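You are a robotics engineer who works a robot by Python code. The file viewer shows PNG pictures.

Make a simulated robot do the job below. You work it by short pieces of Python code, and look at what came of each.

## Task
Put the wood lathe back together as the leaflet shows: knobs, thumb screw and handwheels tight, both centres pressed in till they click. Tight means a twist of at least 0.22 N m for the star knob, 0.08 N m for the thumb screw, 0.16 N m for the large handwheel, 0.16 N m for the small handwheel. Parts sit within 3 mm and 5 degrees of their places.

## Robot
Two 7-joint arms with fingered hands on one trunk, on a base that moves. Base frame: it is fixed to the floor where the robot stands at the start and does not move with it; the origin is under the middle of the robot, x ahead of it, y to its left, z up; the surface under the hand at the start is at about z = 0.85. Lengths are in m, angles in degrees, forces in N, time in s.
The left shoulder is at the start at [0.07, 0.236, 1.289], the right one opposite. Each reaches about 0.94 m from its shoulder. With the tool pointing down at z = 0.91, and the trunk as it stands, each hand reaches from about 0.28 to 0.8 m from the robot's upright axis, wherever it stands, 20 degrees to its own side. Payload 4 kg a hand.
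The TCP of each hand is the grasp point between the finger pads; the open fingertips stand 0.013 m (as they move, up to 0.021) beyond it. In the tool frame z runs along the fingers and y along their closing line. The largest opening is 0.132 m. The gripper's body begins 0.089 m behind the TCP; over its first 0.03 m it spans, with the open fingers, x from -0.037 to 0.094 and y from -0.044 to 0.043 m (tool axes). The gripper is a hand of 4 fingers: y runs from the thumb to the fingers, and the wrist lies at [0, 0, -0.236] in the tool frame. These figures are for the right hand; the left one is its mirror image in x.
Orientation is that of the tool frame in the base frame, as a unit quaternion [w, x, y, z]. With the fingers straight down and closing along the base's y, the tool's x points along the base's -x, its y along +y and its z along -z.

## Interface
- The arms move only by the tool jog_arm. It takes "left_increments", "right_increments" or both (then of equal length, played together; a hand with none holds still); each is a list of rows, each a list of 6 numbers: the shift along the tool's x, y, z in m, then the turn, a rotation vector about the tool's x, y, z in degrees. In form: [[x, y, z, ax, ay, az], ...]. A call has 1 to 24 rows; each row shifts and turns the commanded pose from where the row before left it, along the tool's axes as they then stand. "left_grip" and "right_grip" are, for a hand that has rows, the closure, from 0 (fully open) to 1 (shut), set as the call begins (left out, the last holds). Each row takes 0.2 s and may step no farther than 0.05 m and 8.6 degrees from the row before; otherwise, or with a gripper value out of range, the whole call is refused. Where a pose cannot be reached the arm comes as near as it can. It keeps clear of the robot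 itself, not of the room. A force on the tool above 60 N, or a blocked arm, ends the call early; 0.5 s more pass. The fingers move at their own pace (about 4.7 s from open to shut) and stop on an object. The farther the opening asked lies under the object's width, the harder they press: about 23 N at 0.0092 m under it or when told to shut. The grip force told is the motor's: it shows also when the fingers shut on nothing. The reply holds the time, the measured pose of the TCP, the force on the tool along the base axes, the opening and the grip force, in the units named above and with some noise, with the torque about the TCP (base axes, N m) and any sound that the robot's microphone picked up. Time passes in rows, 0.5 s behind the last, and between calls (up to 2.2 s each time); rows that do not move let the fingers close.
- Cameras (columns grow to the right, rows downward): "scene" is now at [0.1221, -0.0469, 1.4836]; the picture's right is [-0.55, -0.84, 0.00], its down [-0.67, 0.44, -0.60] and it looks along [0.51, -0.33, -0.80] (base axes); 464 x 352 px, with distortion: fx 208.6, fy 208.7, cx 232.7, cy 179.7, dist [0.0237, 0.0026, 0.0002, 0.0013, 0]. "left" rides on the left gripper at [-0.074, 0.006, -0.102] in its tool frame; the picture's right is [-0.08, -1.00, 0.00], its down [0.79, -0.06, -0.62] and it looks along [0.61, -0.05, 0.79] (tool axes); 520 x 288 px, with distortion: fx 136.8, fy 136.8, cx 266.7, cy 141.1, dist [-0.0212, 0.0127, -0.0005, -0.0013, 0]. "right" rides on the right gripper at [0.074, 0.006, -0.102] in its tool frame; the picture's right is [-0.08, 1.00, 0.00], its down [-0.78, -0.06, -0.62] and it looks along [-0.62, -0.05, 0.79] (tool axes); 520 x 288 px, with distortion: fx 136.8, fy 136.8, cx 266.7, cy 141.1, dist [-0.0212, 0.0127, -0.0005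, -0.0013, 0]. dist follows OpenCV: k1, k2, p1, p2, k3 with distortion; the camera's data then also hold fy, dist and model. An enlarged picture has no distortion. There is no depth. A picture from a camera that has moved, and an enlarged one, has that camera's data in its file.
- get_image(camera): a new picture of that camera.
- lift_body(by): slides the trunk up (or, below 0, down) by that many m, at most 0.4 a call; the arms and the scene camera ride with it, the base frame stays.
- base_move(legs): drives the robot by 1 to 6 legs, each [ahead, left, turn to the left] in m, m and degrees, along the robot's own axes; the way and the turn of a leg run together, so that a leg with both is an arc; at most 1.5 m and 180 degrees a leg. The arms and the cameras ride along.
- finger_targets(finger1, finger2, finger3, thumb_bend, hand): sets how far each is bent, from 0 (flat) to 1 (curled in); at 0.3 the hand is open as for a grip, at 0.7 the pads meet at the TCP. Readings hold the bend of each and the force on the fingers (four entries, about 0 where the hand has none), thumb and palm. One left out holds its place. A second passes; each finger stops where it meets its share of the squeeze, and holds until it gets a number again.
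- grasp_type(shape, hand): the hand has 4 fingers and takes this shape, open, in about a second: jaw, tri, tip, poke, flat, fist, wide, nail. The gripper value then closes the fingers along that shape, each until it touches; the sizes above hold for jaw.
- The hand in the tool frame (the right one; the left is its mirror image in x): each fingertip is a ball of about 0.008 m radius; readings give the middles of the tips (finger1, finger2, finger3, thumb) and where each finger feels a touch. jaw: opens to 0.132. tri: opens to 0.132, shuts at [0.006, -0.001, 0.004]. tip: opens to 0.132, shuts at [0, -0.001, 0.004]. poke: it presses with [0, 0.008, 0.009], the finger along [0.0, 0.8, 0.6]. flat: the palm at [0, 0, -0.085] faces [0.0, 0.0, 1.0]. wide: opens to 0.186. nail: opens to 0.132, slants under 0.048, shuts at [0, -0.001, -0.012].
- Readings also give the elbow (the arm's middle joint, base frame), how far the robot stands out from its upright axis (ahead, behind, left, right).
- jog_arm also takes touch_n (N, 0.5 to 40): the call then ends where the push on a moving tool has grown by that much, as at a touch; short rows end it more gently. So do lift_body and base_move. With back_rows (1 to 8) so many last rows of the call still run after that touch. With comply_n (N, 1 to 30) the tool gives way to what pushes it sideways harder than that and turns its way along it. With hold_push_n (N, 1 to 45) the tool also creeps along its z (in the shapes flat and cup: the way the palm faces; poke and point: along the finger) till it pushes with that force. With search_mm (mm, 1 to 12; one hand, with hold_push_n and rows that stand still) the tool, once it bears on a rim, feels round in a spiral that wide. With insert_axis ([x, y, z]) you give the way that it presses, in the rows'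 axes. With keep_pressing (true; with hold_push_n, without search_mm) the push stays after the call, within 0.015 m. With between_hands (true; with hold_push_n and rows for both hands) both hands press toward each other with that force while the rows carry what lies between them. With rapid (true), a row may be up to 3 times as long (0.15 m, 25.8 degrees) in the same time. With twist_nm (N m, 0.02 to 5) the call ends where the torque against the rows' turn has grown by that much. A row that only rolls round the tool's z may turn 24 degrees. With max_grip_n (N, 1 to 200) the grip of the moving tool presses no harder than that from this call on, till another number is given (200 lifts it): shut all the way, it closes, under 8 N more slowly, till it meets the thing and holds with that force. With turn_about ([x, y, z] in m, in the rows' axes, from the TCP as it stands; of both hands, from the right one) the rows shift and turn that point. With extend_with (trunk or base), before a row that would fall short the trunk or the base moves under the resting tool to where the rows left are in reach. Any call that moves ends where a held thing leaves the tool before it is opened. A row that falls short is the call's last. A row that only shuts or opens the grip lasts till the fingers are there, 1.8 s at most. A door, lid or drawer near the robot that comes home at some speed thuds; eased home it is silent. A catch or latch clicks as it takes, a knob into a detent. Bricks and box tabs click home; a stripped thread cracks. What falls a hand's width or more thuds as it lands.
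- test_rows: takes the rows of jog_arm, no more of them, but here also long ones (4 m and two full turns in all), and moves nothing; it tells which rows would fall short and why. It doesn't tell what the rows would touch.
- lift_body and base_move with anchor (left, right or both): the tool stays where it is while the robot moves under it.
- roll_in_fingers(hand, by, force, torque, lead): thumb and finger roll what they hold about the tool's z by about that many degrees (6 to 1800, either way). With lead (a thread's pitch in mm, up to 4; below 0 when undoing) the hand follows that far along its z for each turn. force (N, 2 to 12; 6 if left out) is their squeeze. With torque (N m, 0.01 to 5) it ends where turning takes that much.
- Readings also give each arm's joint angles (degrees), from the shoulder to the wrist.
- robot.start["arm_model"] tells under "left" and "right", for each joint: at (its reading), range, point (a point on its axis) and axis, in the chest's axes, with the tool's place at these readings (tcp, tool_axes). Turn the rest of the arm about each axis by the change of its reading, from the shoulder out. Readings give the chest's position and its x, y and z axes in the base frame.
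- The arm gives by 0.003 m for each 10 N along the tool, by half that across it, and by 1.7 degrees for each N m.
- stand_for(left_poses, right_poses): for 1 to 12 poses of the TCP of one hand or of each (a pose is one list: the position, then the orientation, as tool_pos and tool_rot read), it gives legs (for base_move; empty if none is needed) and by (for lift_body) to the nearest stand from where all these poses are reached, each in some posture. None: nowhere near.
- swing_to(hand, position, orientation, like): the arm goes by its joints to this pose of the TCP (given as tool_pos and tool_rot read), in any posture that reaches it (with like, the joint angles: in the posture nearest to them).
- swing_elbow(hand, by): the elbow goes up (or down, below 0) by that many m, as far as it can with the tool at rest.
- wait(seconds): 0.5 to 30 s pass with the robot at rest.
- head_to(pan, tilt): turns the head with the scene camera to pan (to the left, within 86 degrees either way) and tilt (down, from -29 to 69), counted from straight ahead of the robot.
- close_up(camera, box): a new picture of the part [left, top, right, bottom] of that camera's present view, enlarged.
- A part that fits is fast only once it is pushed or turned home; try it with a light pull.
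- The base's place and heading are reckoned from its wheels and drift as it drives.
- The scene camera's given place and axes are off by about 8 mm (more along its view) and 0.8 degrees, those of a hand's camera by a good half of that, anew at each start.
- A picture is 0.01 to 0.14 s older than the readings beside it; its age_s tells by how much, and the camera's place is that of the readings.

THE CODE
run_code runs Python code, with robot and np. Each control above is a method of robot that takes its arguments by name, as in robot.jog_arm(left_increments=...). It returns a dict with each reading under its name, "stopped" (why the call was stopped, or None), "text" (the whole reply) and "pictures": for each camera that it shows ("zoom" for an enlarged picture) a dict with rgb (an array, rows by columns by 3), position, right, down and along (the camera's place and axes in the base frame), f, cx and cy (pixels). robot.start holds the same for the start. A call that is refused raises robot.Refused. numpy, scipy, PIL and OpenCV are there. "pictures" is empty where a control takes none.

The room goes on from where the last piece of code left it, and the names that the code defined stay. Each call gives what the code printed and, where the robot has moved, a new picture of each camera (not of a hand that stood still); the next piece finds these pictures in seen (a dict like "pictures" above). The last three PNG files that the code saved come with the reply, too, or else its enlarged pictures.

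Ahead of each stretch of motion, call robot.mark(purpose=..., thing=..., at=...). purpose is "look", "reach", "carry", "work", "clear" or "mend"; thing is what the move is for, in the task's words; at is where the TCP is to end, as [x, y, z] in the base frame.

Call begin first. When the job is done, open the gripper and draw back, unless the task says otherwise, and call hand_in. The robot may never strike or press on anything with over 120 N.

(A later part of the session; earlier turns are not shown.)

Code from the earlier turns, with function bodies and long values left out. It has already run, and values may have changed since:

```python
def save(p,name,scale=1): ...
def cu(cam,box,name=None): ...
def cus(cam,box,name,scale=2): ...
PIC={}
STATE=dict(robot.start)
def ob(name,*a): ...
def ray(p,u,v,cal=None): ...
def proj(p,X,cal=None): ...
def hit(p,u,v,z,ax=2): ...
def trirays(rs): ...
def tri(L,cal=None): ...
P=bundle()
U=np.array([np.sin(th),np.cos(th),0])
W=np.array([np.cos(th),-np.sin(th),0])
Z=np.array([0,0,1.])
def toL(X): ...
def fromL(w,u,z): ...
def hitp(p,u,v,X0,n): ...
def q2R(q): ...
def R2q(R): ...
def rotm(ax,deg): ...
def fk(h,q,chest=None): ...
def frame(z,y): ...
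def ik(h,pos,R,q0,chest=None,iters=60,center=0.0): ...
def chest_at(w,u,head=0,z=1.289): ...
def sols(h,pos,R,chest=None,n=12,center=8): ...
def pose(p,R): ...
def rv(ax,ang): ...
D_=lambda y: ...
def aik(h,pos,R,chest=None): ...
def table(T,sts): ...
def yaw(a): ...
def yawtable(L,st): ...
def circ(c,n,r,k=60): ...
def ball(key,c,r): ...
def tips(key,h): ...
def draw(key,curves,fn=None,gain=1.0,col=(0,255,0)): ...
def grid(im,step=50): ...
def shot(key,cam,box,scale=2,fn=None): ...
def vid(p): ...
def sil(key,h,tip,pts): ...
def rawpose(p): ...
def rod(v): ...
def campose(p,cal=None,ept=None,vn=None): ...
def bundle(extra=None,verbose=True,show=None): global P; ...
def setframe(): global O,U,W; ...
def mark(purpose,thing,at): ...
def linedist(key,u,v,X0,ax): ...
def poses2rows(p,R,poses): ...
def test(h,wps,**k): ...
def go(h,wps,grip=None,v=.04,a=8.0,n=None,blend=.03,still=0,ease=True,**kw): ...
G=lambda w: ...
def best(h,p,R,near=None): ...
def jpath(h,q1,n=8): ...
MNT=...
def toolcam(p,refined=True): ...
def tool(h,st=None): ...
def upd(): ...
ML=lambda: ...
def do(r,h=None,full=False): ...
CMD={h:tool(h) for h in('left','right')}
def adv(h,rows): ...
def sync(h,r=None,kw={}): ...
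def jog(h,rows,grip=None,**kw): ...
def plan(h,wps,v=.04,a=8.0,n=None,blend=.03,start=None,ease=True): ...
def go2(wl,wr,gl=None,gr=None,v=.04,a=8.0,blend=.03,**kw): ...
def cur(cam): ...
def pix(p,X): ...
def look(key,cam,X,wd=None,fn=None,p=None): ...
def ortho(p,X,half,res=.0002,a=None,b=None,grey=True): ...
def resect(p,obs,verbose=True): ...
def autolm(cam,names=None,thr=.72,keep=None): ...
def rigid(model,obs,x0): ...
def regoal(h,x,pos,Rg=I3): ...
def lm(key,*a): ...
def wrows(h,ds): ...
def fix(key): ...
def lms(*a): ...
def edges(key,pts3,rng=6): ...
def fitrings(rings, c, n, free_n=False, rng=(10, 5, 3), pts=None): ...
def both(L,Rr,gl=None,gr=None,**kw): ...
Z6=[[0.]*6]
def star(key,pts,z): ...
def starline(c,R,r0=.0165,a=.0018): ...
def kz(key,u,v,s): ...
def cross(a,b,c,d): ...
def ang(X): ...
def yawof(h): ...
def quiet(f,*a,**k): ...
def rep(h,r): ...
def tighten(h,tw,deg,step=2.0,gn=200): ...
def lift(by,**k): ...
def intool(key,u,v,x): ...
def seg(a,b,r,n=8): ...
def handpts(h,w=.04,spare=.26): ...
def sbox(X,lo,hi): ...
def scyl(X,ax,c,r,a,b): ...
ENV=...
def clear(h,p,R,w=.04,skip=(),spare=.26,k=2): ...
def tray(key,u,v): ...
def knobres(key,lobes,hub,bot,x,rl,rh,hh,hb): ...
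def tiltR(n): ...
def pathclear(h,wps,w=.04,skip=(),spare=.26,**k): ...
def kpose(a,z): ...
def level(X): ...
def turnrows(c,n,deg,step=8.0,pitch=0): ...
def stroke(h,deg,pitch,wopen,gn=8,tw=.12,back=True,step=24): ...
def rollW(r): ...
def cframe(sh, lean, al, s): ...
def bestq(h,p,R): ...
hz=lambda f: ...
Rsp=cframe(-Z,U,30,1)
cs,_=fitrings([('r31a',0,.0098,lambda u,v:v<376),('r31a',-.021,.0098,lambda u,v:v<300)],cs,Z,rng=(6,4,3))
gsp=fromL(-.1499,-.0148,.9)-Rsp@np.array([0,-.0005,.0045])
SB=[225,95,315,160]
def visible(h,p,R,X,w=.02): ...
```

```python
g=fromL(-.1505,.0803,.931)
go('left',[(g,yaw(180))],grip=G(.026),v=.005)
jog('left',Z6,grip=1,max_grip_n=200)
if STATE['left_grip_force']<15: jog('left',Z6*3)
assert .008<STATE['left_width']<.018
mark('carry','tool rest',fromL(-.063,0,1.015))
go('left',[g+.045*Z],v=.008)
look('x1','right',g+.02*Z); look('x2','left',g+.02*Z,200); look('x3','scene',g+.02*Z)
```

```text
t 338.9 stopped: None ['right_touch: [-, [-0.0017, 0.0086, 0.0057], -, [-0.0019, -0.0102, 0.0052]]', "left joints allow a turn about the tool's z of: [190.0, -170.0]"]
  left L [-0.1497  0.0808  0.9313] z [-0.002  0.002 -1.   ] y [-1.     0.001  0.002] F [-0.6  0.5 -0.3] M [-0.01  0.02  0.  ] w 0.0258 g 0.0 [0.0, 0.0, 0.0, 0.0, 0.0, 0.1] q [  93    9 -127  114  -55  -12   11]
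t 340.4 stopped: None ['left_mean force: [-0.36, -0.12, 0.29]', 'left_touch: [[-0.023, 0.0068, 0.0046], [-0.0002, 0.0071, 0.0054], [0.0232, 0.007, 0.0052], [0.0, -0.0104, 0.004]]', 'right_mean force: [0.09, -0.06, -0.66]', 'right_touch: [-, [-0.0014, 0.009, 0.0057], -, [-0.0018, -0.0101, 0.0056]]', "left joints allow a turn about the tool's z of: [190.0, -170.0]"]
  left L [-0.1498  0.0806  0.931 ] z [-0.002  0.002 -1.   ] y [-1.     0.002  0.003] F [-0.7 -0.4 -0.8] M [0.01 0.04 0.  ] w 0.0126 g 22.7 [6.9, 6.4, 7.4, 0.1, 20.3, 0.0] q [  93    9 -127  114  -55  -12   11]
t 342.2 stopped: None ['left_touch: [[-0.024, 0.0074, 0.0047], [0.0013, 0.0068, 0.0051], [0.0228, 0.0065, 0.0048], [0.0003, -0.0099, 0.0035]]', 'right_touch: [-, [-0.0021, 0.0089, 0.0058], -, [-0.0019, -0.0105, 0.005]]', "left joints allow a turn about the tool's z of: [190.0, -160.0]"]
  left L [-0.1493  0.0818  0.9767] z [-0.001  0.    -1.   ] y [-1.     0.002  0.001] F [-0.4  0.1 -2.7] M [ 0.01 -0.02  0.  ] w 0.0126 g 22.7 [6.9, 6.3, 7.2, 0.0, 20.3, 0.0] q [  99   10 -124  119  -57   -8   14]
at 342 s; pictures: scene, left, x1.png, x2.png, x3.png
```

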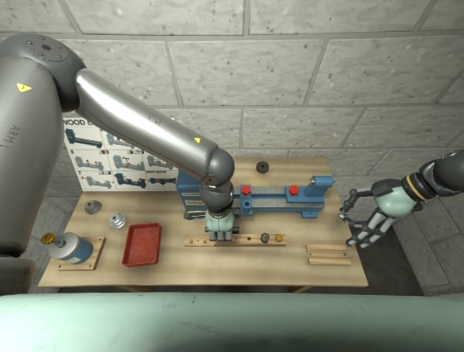

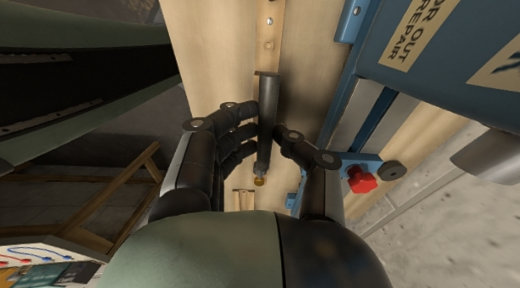

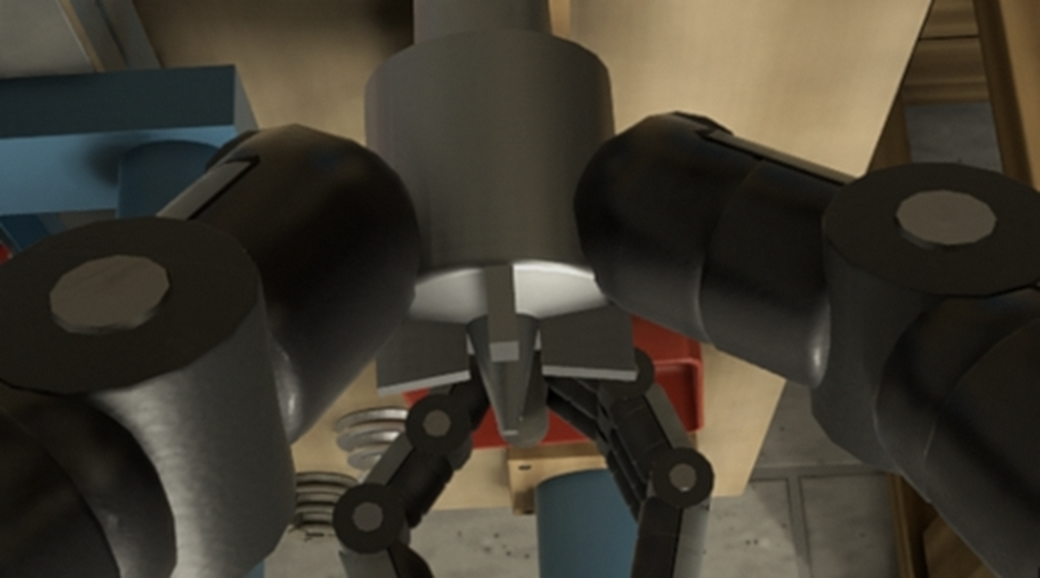

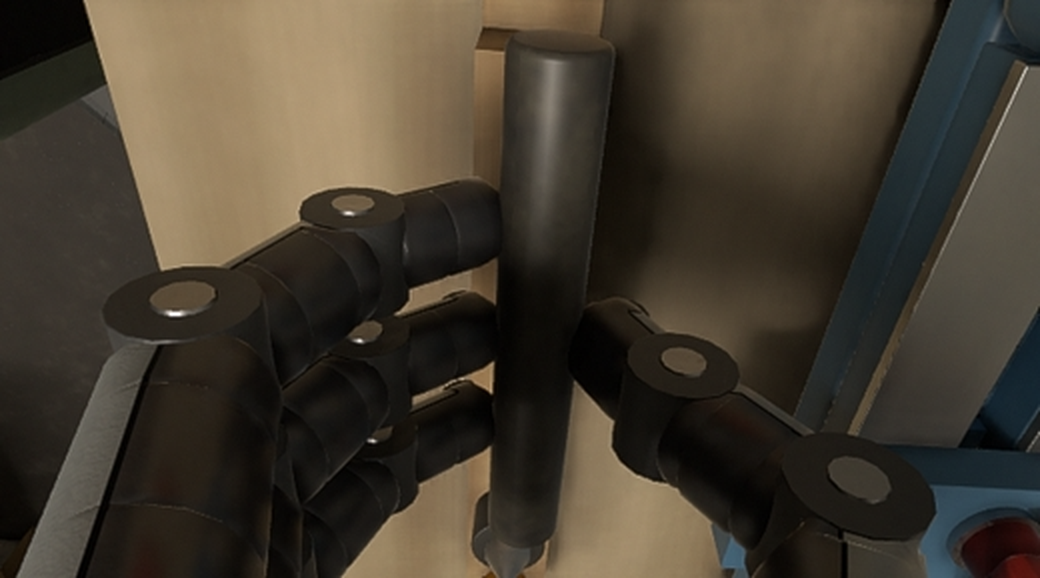

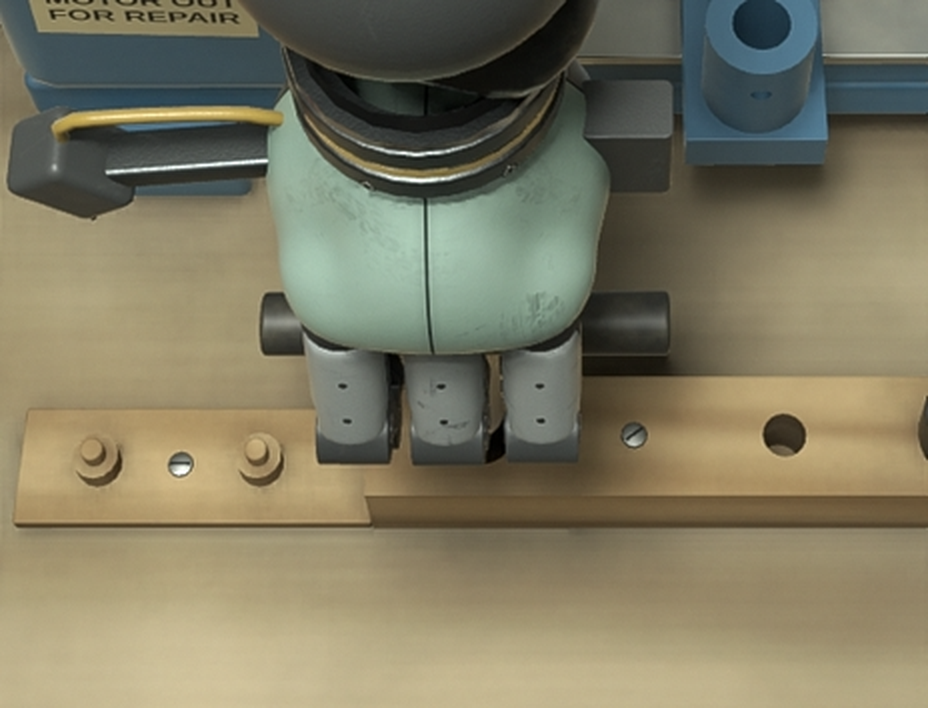

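```python
import inspect
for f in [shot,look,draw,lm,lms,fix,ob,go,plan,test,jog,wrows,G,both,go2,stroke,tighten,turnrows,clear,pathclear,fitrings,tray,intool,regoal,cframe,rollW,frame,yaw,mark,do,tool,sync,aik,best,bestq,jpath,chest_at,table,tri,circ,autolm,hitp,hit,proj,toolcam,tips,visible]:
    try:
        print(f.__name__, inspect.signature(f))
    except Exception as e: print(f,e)
print(ENV.keys() if isinstance(ENV,dict) else ENV)
print({k:np.round(toL(v),4).tolist() for k,v in P.items()})
```

```text
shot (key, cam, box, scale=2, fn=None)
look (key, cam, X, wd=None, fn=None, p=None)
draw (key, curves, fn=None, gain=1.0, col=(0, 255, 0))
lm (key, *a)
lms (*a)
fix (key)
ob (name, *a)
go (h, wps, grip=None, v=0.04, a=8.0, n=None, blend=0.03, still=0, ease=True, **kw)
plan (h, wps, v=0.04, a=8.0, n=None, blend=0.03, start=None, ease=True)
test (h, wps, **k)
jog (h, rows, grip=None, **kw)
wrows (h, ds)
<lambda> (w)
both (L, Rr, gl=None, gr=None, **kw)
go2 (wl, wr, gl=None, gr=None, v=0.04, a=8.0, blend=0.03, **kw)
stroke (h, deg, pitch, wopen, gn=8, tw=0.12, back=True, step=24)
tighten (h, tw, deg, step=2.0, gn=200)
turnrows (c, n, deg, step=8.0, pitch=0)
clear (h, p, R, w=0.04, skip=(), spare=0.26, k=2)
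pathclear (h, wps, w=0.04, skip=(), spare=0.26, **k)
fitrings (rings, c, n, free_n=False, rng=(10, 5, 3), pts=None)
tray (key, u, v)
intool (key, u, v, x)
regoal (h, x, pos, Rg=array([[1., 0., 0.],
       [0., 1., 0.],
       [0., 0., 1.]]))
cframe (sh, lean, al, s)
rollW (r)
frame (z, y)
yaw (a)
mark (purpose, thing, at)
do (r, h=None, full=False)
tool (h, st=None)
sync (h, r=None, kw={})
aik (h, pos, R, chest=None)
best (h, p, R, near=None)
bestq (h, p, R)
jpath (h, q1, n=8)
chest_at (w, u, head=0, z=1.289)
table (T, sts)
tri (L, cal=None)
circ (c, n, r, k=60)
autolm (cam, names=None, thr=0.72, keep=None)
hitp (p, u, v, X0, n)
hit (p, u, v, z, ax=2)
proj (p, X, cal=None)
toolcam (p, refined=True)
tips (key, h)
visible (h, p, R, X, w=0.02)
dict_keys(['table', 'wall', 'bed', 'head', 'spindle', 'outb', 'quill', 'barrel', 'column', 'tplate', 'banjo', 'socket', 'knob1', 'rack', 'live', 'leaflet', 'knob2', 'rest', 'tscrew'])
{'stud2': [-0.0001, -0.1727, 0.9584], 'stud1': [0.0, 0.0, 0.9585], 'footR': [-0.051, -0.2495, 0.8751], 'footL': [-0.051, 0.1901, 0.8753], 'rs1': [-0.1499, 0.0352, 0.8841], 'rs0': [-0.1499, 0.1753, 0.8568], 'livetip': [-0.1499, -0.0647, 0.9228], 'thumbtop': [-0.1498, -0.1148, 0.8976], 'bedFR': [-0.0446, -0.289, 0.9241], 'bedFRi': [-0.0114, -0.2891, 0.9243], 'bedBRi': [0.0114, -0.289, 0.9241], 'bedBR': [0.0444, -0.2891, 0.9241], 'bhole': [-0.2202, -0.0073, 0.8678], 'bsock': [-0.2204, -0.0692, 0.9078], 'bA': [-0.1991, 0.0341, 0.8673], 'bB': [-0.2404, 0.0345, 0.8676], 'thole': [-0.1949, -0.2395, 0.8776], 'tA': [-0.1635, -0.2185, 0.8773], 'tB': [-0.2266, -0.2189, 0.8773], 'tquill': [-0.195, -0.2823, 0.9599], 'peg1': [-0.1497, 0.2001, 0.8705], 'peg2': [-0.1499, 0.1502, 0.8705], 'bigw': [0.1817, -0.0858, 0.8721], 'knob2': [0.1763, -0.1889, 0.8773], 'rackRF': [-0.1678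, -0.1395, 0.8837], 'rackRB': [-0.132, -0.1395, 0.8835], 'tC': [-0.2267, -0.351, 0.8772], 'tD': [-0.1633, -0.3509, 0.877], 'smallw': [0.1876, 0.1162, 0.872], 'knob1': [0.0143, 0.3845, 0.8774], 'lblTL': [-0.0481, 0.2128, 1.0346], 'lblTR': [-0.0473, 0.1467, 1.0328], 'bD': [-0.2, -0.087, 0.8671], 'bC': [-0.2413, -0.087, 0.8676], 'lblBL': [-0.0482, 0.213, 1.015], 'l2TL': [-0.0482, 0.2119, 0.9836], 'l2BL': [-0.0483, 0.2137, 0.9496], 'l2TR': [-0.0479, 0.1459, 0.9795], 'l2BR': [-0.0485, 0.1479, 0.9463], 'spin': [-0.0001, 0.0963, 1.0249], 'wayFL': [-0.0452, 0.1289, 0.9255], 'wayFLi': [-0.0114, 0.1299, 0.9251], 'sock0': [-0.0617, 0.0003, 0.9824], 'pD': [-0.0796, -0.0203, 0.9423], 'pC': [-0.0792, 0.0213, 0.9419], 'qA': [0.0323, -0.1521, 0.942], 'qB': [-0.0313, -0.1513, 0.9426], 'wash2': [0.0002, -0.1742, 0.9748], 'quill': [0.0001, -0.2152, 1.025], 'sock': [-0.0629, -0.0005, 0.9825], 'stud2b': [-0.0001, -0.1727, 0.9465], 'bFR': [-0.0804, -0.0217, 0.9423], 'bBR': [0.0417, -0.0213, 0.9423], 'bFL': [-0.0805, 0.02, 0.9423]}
at 342 s; pictures: none, as the robot has not moved
```

```python
shot('s40','scene',[0,0,464,352])
shot('l40','left',[0,0,520,288])
look('s40a','scene',fromL([-0.12,0.06,0.95]),0.3)
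print(ENV)
print(toL(CMD['left'][0]),CMD['left'][1])
```

```text
Traceback (most recent call last):
  File "code104", line 3, in <module>
    look('s40a','scene',fromL([-0.12,0.06,0.95]),0.3)
                        ~~~~~^^^^^^^^^^^^^^^^^^^
TypeError: fromL() missing 2 required positional arguments: 'u' and 'z'
at 342 s; pictures: s40.png, l40.png
```

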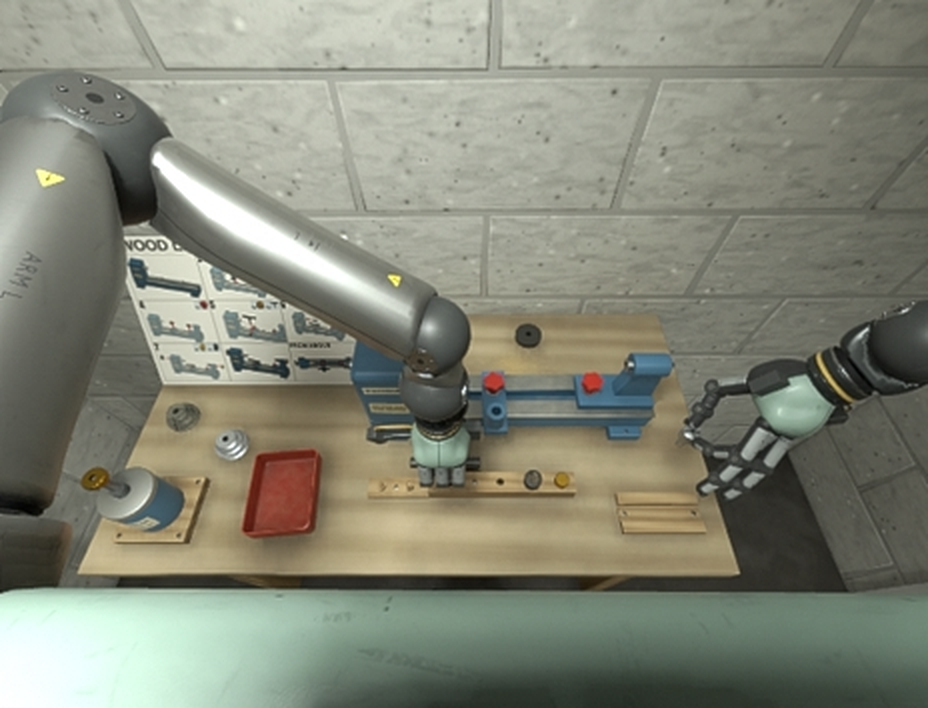

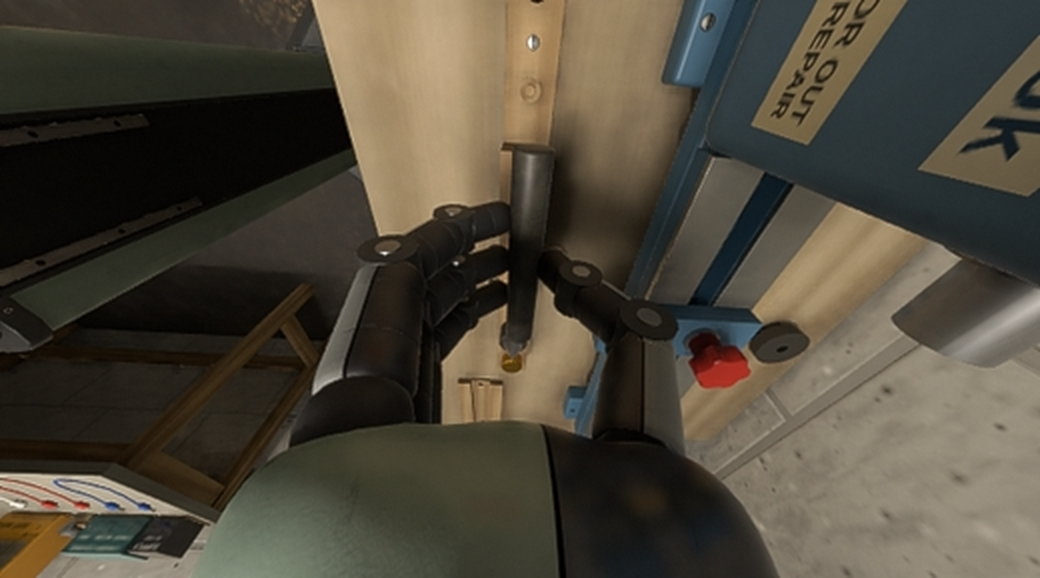

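```python
look('s40a','scene',fromL(-0.12,0.06,0.95),0.3)
shot('r40','right',[0,0,520,288])
print(ENV)
print(CMD['left'])
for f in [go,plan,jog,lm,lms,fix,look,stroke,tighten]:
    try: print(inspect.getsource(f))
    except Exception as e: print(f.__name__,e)
```

```text
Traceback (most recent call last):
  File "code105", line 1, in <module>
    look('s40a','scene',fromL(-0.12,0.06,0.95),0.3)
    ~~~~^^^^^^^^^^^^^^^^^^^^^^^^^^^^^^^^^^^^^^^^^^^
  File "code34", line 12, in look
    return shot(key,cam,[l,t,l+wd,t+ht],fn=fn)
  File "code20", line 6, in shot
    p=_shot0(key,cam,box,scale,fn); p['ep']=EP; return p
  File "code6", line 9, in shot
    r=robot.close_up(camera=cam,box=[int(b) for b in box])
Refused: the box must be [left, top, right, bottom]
at 342 s; pictures: none, as the robot has not moved
```

```python
look('s40a','scene',fromL(-0.12,0.06,0.95),90)
shot('r40','right',[0,0,520,288])
print(ENV)
print(CMD['left'])
```

```text
{'table': <function <lambda> at 0x7fe552da1a80>, 'wall': <function <lambda> at 0x7fe552da2f20>, 'bed': <function <lambda> at 0x7fe552da1580>, 'head': <function <lambda> at 0x7fe552da1440>, 'spindle': <function <lambda> at 0x7fe552da09a0>, 'outb': <function <lambda> at 0x7fe552da1120>, 'quill': <function <lambda> at 0x7fe552da0ea0>, 'barrel': <function <lambda> at 0x7fe552da16c0>, 'column': <function <lambda> at 0x7fe552da1080>, 'tplate': <function <lambda> at 0x7fe552da1300>, 'banjo': <function <lambda> at 0x7fe552da1800>, 'socket': <function <lambda> at 0x7fe552da02c0>, 'knob1': <function <lambda> at 0x7fe552da14e0>, 'rack': <function <lambda> at 0x7fe552da18a0>, 'live': <function <lambda> at 0x7fe552da0860>, 'leaflet': <function <lambda> at 0x7fe552da1940>, 'knob2': <function <lambda> at 0x7fe552b2b380>, 'rest': <function <lambda>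 at 0x7fe552b2b4c0>, 'tscrew': <function <lambda> at 0x7fe552b2ae80>}
(array([ 0.3963, -0.2209,  0.976 ]), array([[-0.0975, -0.9952, -0.    ],
       [-0.9952,  0.0975,  0.    ],
       [ 0.    ,  0.    , -1.    ]]))
at 342 s; pictures: s40a.png, r40.png
```

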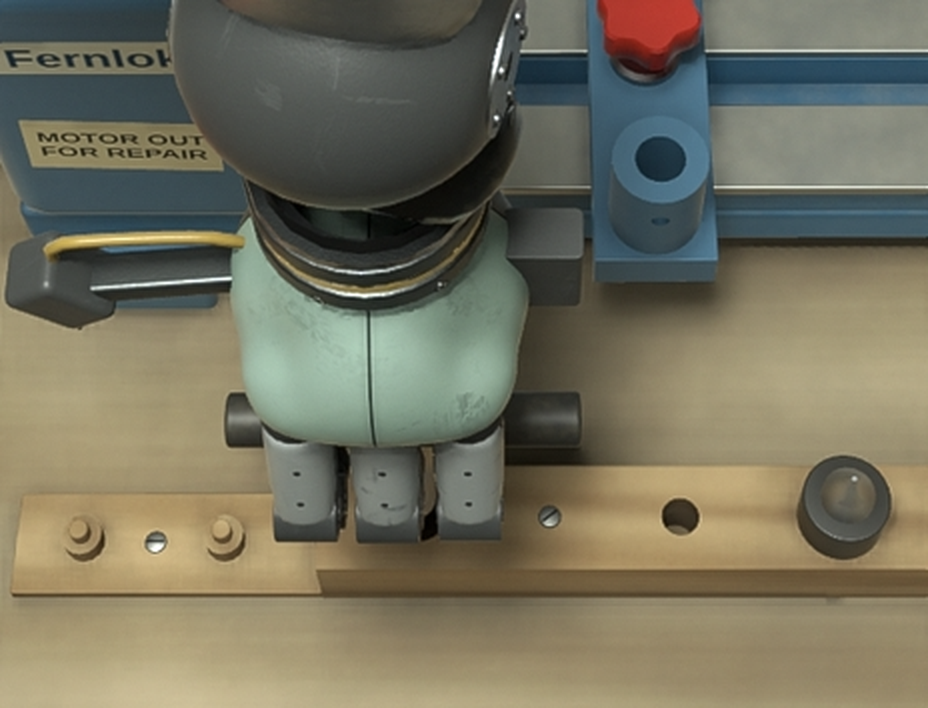

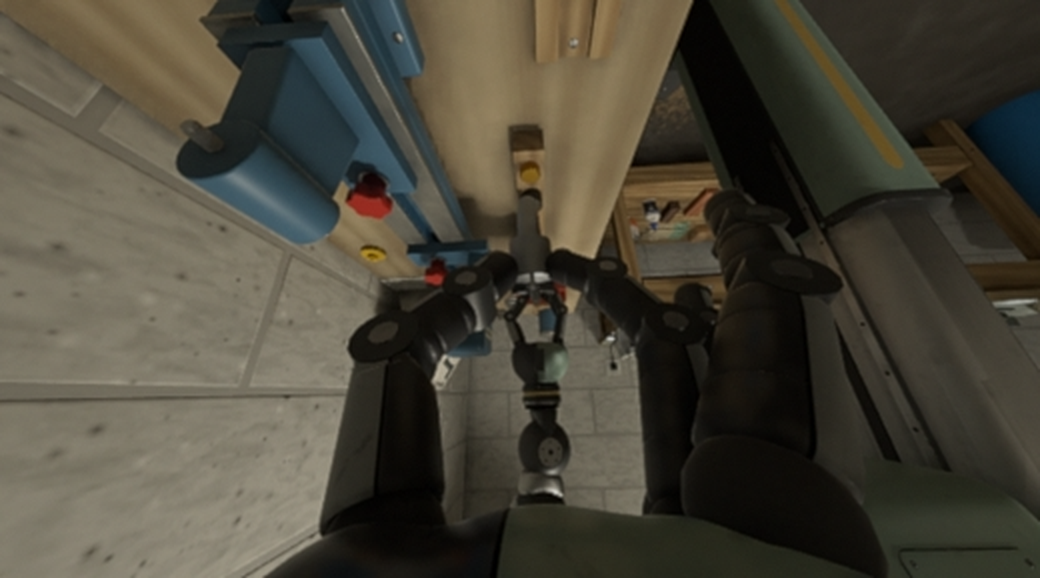

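```python
Rl=yaw(180)
# bar axis at tool y=-0.0015 -> +W by 1.5mm
tgt=fromL(-0.0629-0.0012,-0.0005,1.072)
wps=[(fromL(-0.1495,0.081,1.05),Rl),(fromL(-0.12,0.055,1.075),Rl),(tgt,Rl)]
print(toL(CMD['left'][0]))
print(test('left',wps))
print(pathclear('left',wps,0.016,skip=('rest',),spare=0))
```

```text
[-0.1505  0.0803  0.976 ]
6 rows: every row is in reach
left fingertips at the last pose, as now bent (base frame): [[0.464, -0.284, 1.067], [0.462, -0.307, 1.067], [0.46, -0.33, 1.067], [0.49, -0.31, 1.07]]
None
least clearance (59, 'head') row 1 of 6
None
at 342 s; pictures: scene
```

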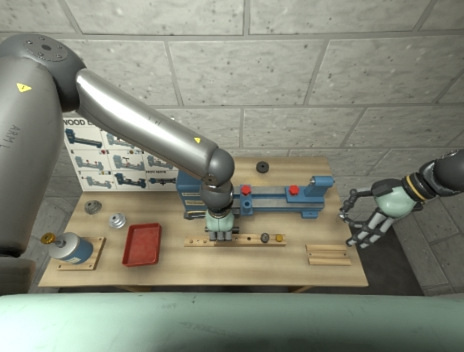

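```python
mark('carry','tool rest',fromL(-0.064,-0.0005,1.015))
p0=toL(CMD['left'][0])
wps=[(fromL(p0[0],p0[1],1.045),Rl),(fromL(-0.12,0.055,1.074),Rl),(tgt,Rl)]
r=go('left',wps,v=0.03,still=2); rep('left',r)
look('s41','scene',fromL(-0.063,0.0,1.01),78)
shot('l41','left',[0,0,520,288])
look('r41','right',fromL(-0.063,0.0,1.01),88)
```

```text
t 344.3 stopped: None ['left_mean force: [-0.48, -0.33, -2.29]', 'left_touch: [[-0.0228, 0.0073, 0.0045], [-0.0006, 0.0064, 0.0049], [0.023, 0.0057, 0.0046], [-0.0004, -0.0097, 0.0046]]', 'right_mean force: [0.01, 0.22, -0.8]', 'right_touch: [-, [-0.0026, 0.0093, 0.0058], -, [-0.002, -0.0097, 0.0049]]', "left joints allow a turn about the tool's z of: [200.0, -170.0]"]
  left L [-0.0626  0.0005  1.0725] z [-0.003  0.001 -1.   ] y [-1.     0.003  0.003] F [ 0.3 -0.3 -3.3] M [-0.01 -0.03 -0.02] w 0.0126 g 23.1 [7.5, 5.9, 7.3, 0.0, 20.4, 0.0] q [ 108    2 -115  101  -63   13    8]
344.3 L [-0.0626  0.0005  1.0725] Ftool [ 0.3 -0.3  3.3] Mz 0.02 w 0.0126 [7.5, 5.9, 7.3, 0.0, 20.4, 0.0] q7 8.4  []
at 344 s; pictures: scene, left, s41.png, l41.png, r41.png
```

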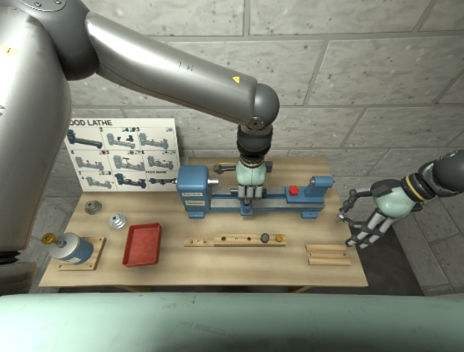

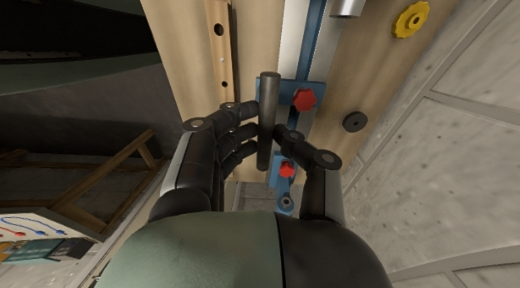

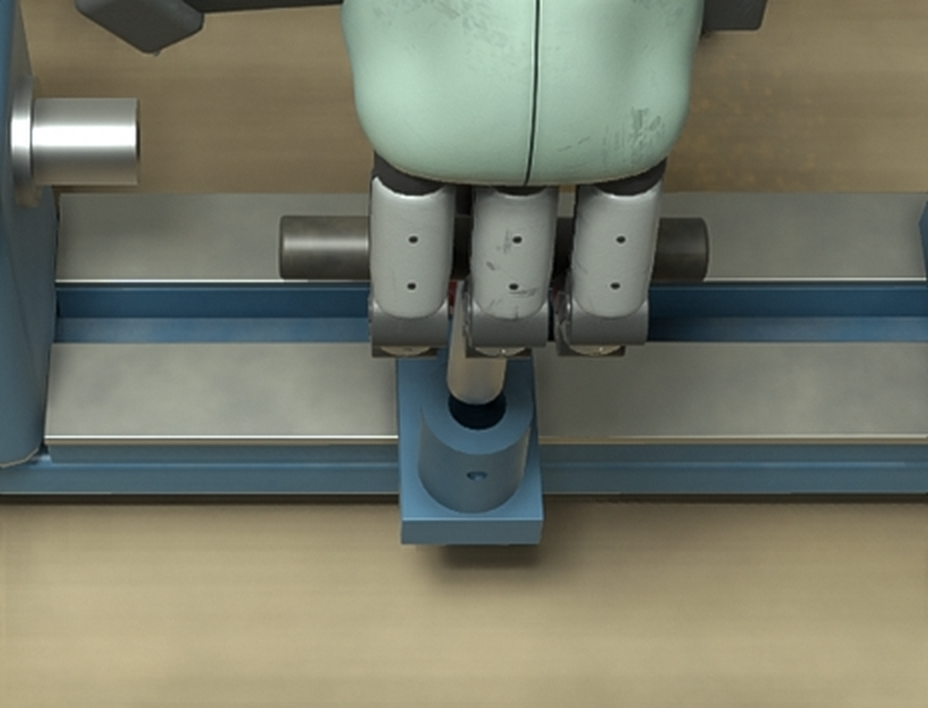

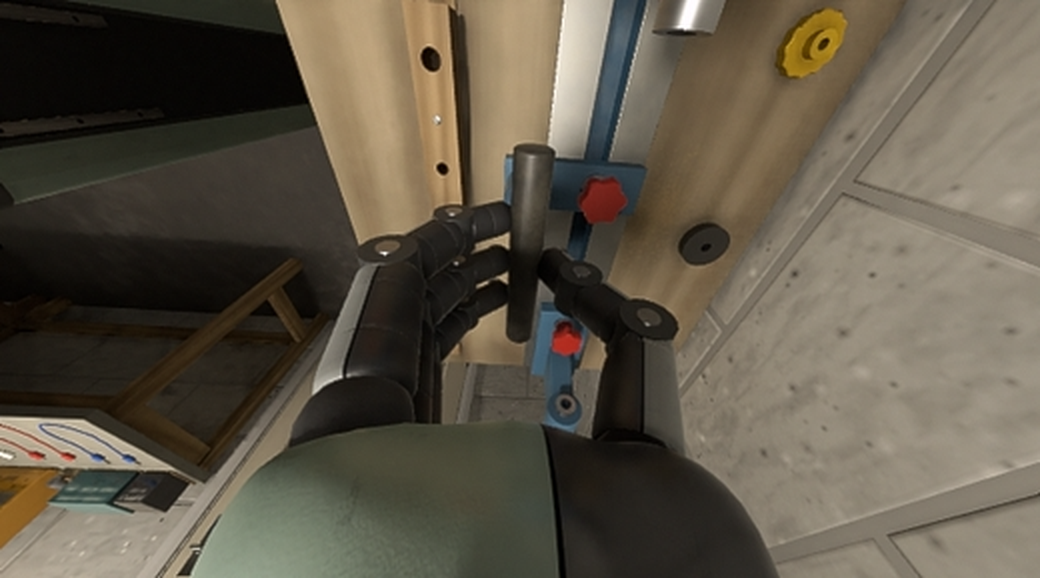

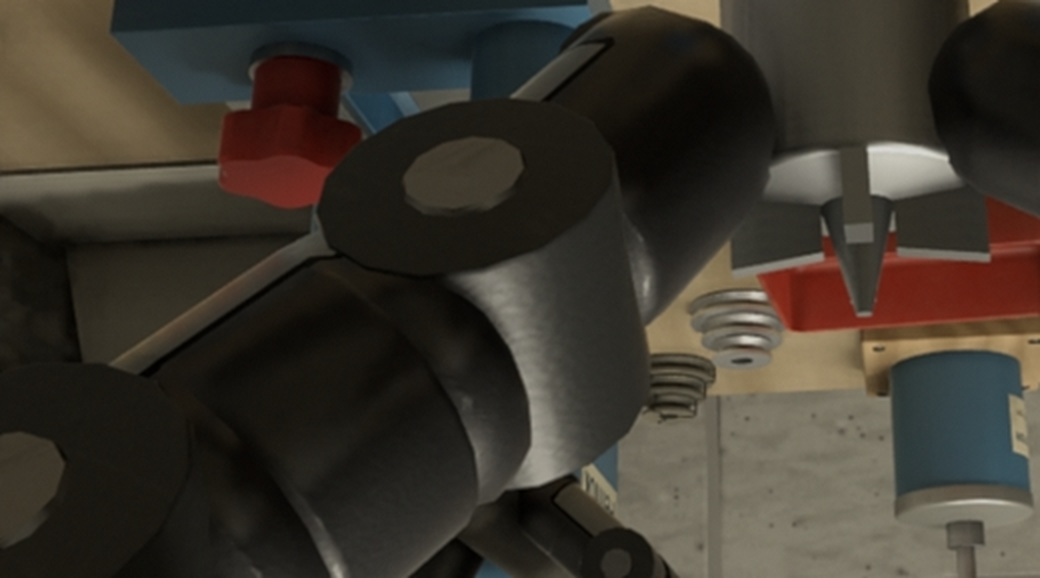

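```python
look('s41z','scene',fromL(-0.063,0.0,0.985),30)
look('l41a','left',fromL(-0.063,0.01,0.96),88)
print(proj('l41a',P['bFL']),proj('l41a',P['sock']),proj('l41a',P['rs1']))
print(proj('s41z',P['sock']),proj('s41z',P['bFL']),proj('s41z',P['bFR']))
```

```text
[414.749  177.2221] [522.9518 431.8935] [ 19.168  -44.1879]
[485.5206 378.2568] [293.1133 678.2762] [659.3741 676.9673]
at 344 s; pictures: s41z.png, l41a.png
```

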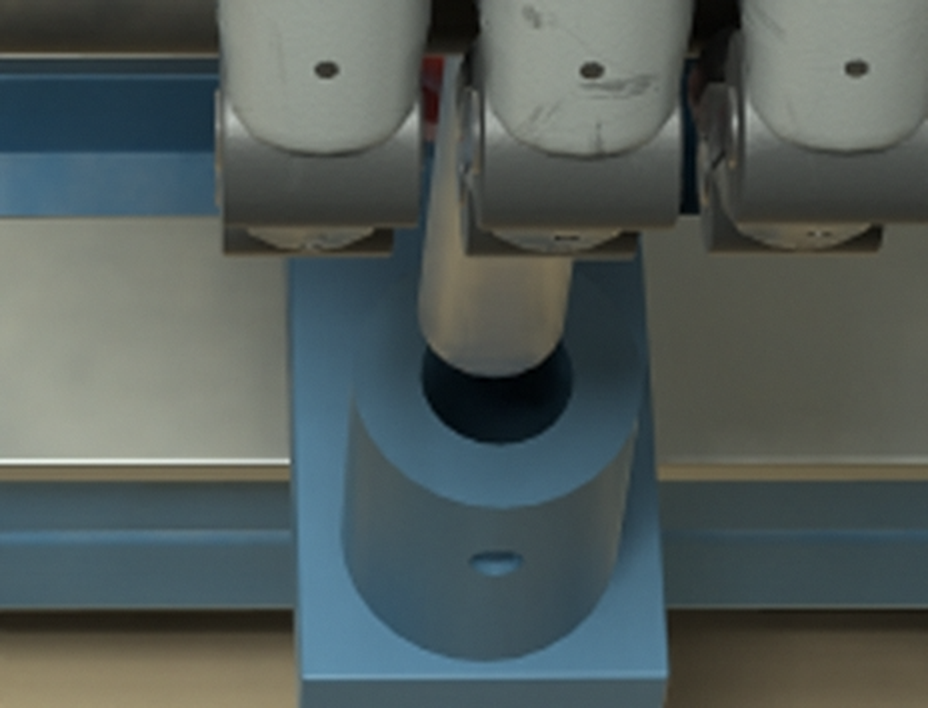

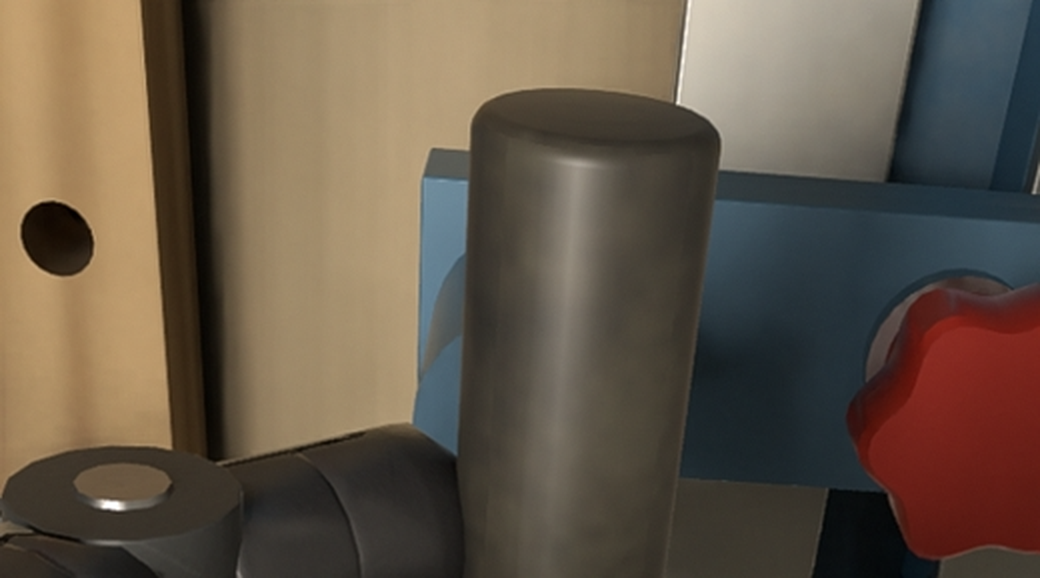

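```python
lm('s41z','sock',497,378,'bFL',302,677,'bFR',668,675)
print(toL(hitp('s41z',493.5,311,P['sock'],W)))
print('thumb hole',toL(hitp('s41z',495,563,fromL(-0.0789,0,0),W)))
lm('l41a','bFL',424,177)
pc,Rc=toolcam('l41a'); print(toL(pc))
# bar edges
for (a,b,v) in [(470,717,170),(458,680,480)]:
    print(toL(hit('l41a',a,v,pc[2]-0.0045)),toL(hit('l41a',b,v,pc[2]-0.0045)))
print(toL(CMD['left'][0]))
```

```text
scene resect [-0.2 -0.  -0. ] [-0.01 -0.07 -0.01] res [0.2 0.1 0.1]
[-0.0629  0.0005  0.9982]
thumb hole [-0.0789 -0.0006  0.9689]
left resect [-0.8  0.  -0. ] [-0.   -0.09 -0.04] res [0.1]
[-0.0636  0.0004  1.0725]
[-0.069   0.0505  1.068 ] [-0.0521  0.0518  1.068 ]
[-0.069   0.0282  1.068 ] [-0.0519  0.0295  1.068 ]
[-0.0641 -0.0005  1.072 ]
at 344 s; pictures: none, as the robot has not moved
```

```python
print([proj('l40',P[k]) for k in ['rs0','footL','peg2','thumbtop']])
lm('l40','rs0',533,43,'footL',708,21.5)
pc2,Rc2=toolcam('l40'); print(toL(pc2))
print([k for k in PIC][-20:])
print([proj('l41',P[k]) for k in ['rs1','bigw','smallw','quill']])
lm('l41','rs1',437.5,119.5,'bigw',706,246.5,'quill',565.5,404.5)
pc3,Rc3=toolcam('l41'); print(toL(pc3),Rc3.T@W,Rc3.T@U)
print(toL(hit('l41',430.5,58.5,0.884)))
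```

```text
[array([531.9297,  41.4796]), array([707.3641,  21.2647]), array([528.8958,  90.3447]), array([511.1717, 367.3216])]
left resect [-0.4 -0.1 -0.3] [ 0.05 -0.1   0.03] res [0.3 0.2]
[-0.1499  0.0821  0.9768]
['r28a', 'r28b', 'r29a', 'r30a', 'l30a', 'r31a', 'r31b', 'l31a', 'r32a', 'l32a', 'spref', 's40', 'l40', 's40a', 'r40', 's41', 'l41', 'r41', 's41z', 'l41a']
[array([437.8771, 120.8462]), array([707.0741, 247.3924]), array([825.0703,  44.0539]), array([566.2773, 404.3508])]
left resect [-0.6  0.7  0.2] [-0.04  0.03 -0.03] res [0.6 0.4 0.9]
[-0.063  -0.0004  1.0728] [-0.0022 -1.     -0.0028] [-1.      0.0022  0.0008]
[-0.1496  0.0806  0.884 ]
at 344 s; pictures: none, as the robot has not moved
```

```python
ds=[-0.001*W-0.0008*U-0.008*Z]+[-0.004*Z]*14
r=jog('left',wrows('left',ds),touch_n=5); rep('left',r)
look('s42z','scene',fromL(-0.063,0.0,0.985),50)
```

```text
t 345.8 stopped: stopped in row 4 (left hand): the force on the tool changed by as much as was asked; the commanded pose now lies on the row's line, as far along as the tool got ['left_touch: [[-0.0232, 0.0062, 0.0038], [0.0003, 0.0064, 0.0054], [0.0233, 0.0058, 0.0053], [0.0006, -0.0101, 0.0038]]', 'right_touch: [-, [-0.0022, 0.0084, 0.006], -, [-0.0019, -0.01, 0.0054]]', "left joints allow a turn about the tool's z of: [200.0, -170.0]", "stopped in row 4 (left hand): the force on the tool changed by as much as was asked; the commanded pose now lies on the row's line, as far along as the tool got"]
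  left L [-0.064  -0.0002  1.0598] z [-0.002  0.    -1.   ] y [-1.     0.002  0.002] F [-0.2 -0.  -1.3] M [ 0.04 -0.02 -0.01] w 0.0127 g 23.2 [7.7, 6.4, 7.6, 0.0, 21.5, 0.1] q [ 106    2 -116  101  -62   11    8]
345.8 L [-0.064  -0.0002  1.0598] Ftool [0.  0.2 1.3] Mz 0.01 w 0.0127 [7.7, 6.4, 7.6, 0.0, 21.5, 0.1] q7 8.3 stopped in row 4 (left hand): the force on the tool changed by as much []
at 346 s; pictures: scene, left, s42z.png
```

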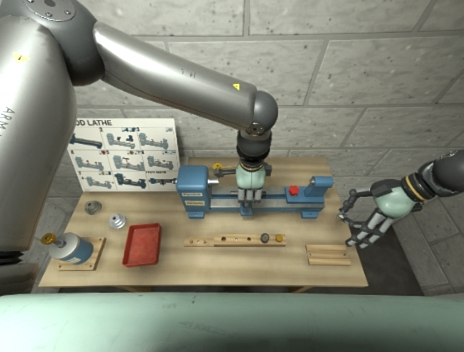

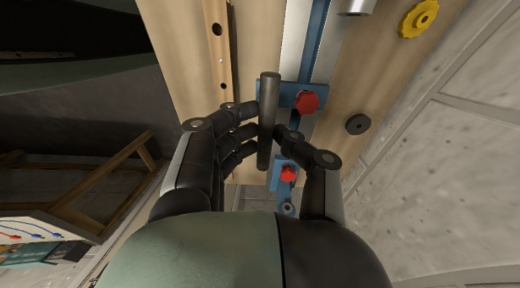

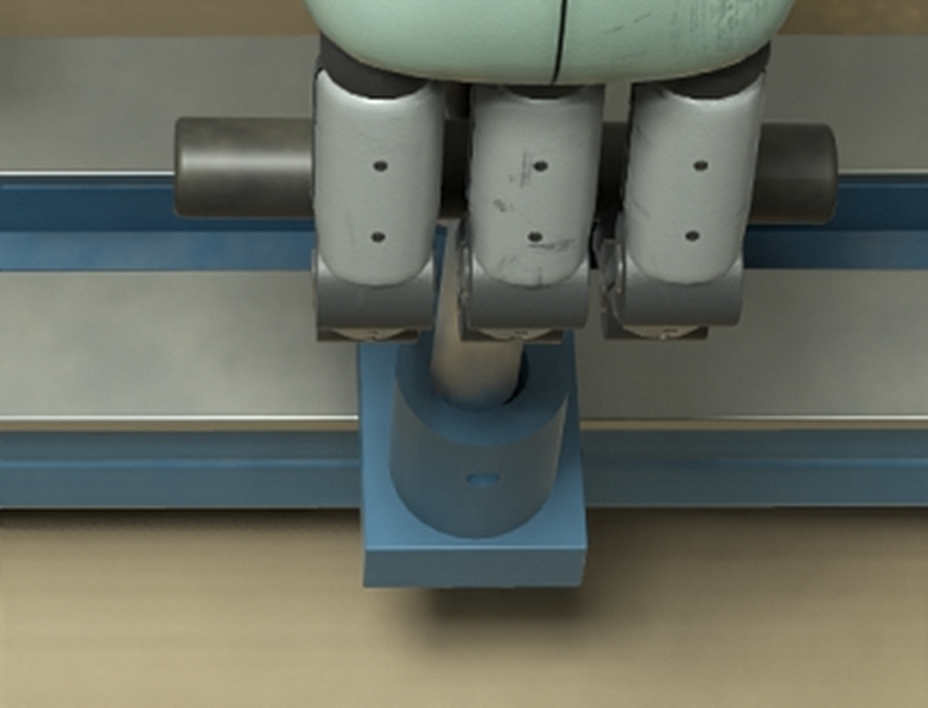

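```python
look('s42y','scene',fromL(-0.063,0.0,0.98),18)
p=PIC['s42y']; 
from PIL import Image
Image.fromarray(np.clip(p['rgb'].astype(float)*1.8,0,255).astype(np.uint8)).resize((928,704),Image.BICUBIC).save('g.png'); print(p['rgb'].shape)
print(toL(CMD['left'][0]))
```

```text
(708, 928, 3)
[-0.064  -0.0002  1.0598]
at 346 s; pictures: s42y.png, g.png
```

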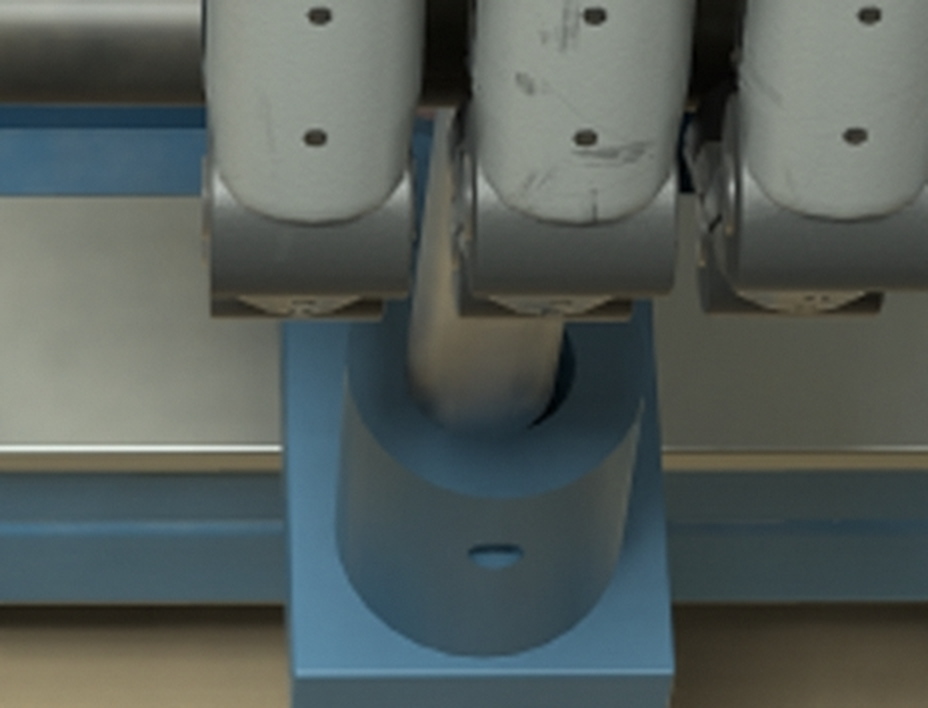

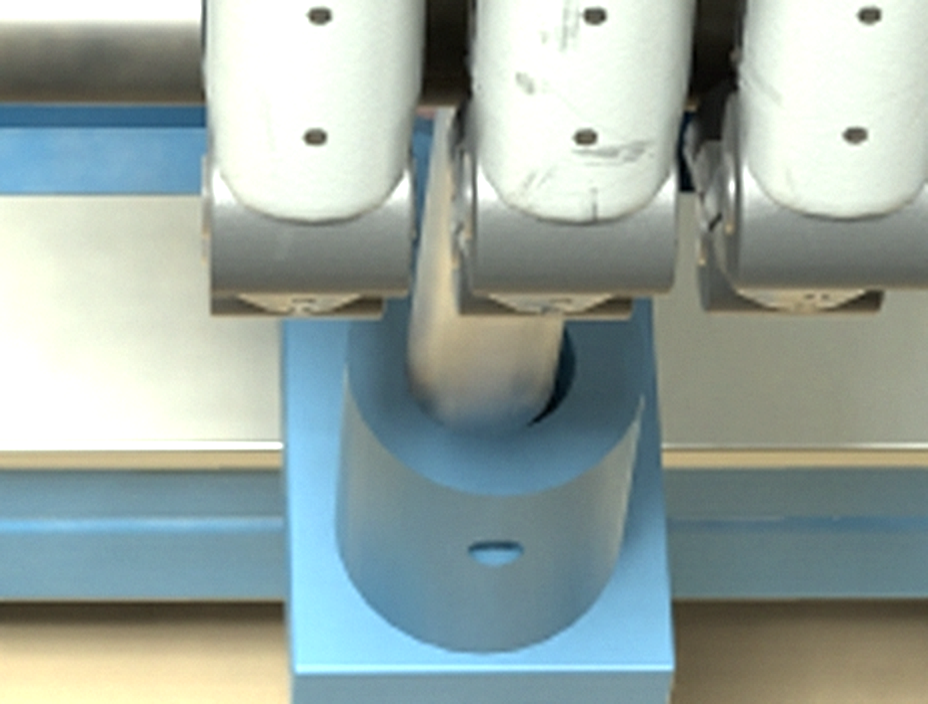

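```python
ds=[0.001*W-0.0018*U+0.001*Z,0*Z]+[-0.002*Z]*2+[-0.005*Z]*10
r=jog('left',wrows('left',ds),touch_n=6); rep('left',r)
look('s43z','scene',fromL(-0.063,0.0,0.985),30)
```

```text
t 349.0 stopped: stopped in row 13 (left hand): the force on the tool changed by as much as was asked; the commanded pose now lies on the row's line, as far along as the tool got ['left_touch: [[-0.0231, 0.007, 0.0048], [0.0001, 0.0068, 0.0048], [0.0229, 0.0059, 0.0058], [-0.0003, -0.0095, 0.0041]]', 'right_touch: [-, [-0.0022, 0.0091, 0.0061], -, [-0.0018, -0.0103, 0.0055]]', "left joints allow a turn about the tool's z of: [190.0, -170.0]", "stopped in row 13 (left hand): the force on the tool changed by as much as was asked; the commanded pose now lies on the row's line, as far along as the tool got"]
  left L [-0.0636 -0.0025  1.0197] z [-0.002  0.004 -1.   ] y [-1.     0.003  0.002] F [-1.8  1.1 -1.2] M [ 0.03 -0.02  0.  ] w 0.0127 g 23.1 [7.9, 6.8, 8.1, 0.0, 21.3, 0.0] q [ 102    0 -118   98  -60    8    7]
349.0 L [-0.0636 -0.0025  1.0197] Ftool [-1.1  1.8  1.2] Mz -0.0 w 0.0127 [7.9, 6.8, 8.1, 0.0, 21.3, 0.0] q7 6.9 stopped in row 13 (left hand): the force on the tool changed by as muc []
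at 349 s; pictures: scene, left, s43z.png
```

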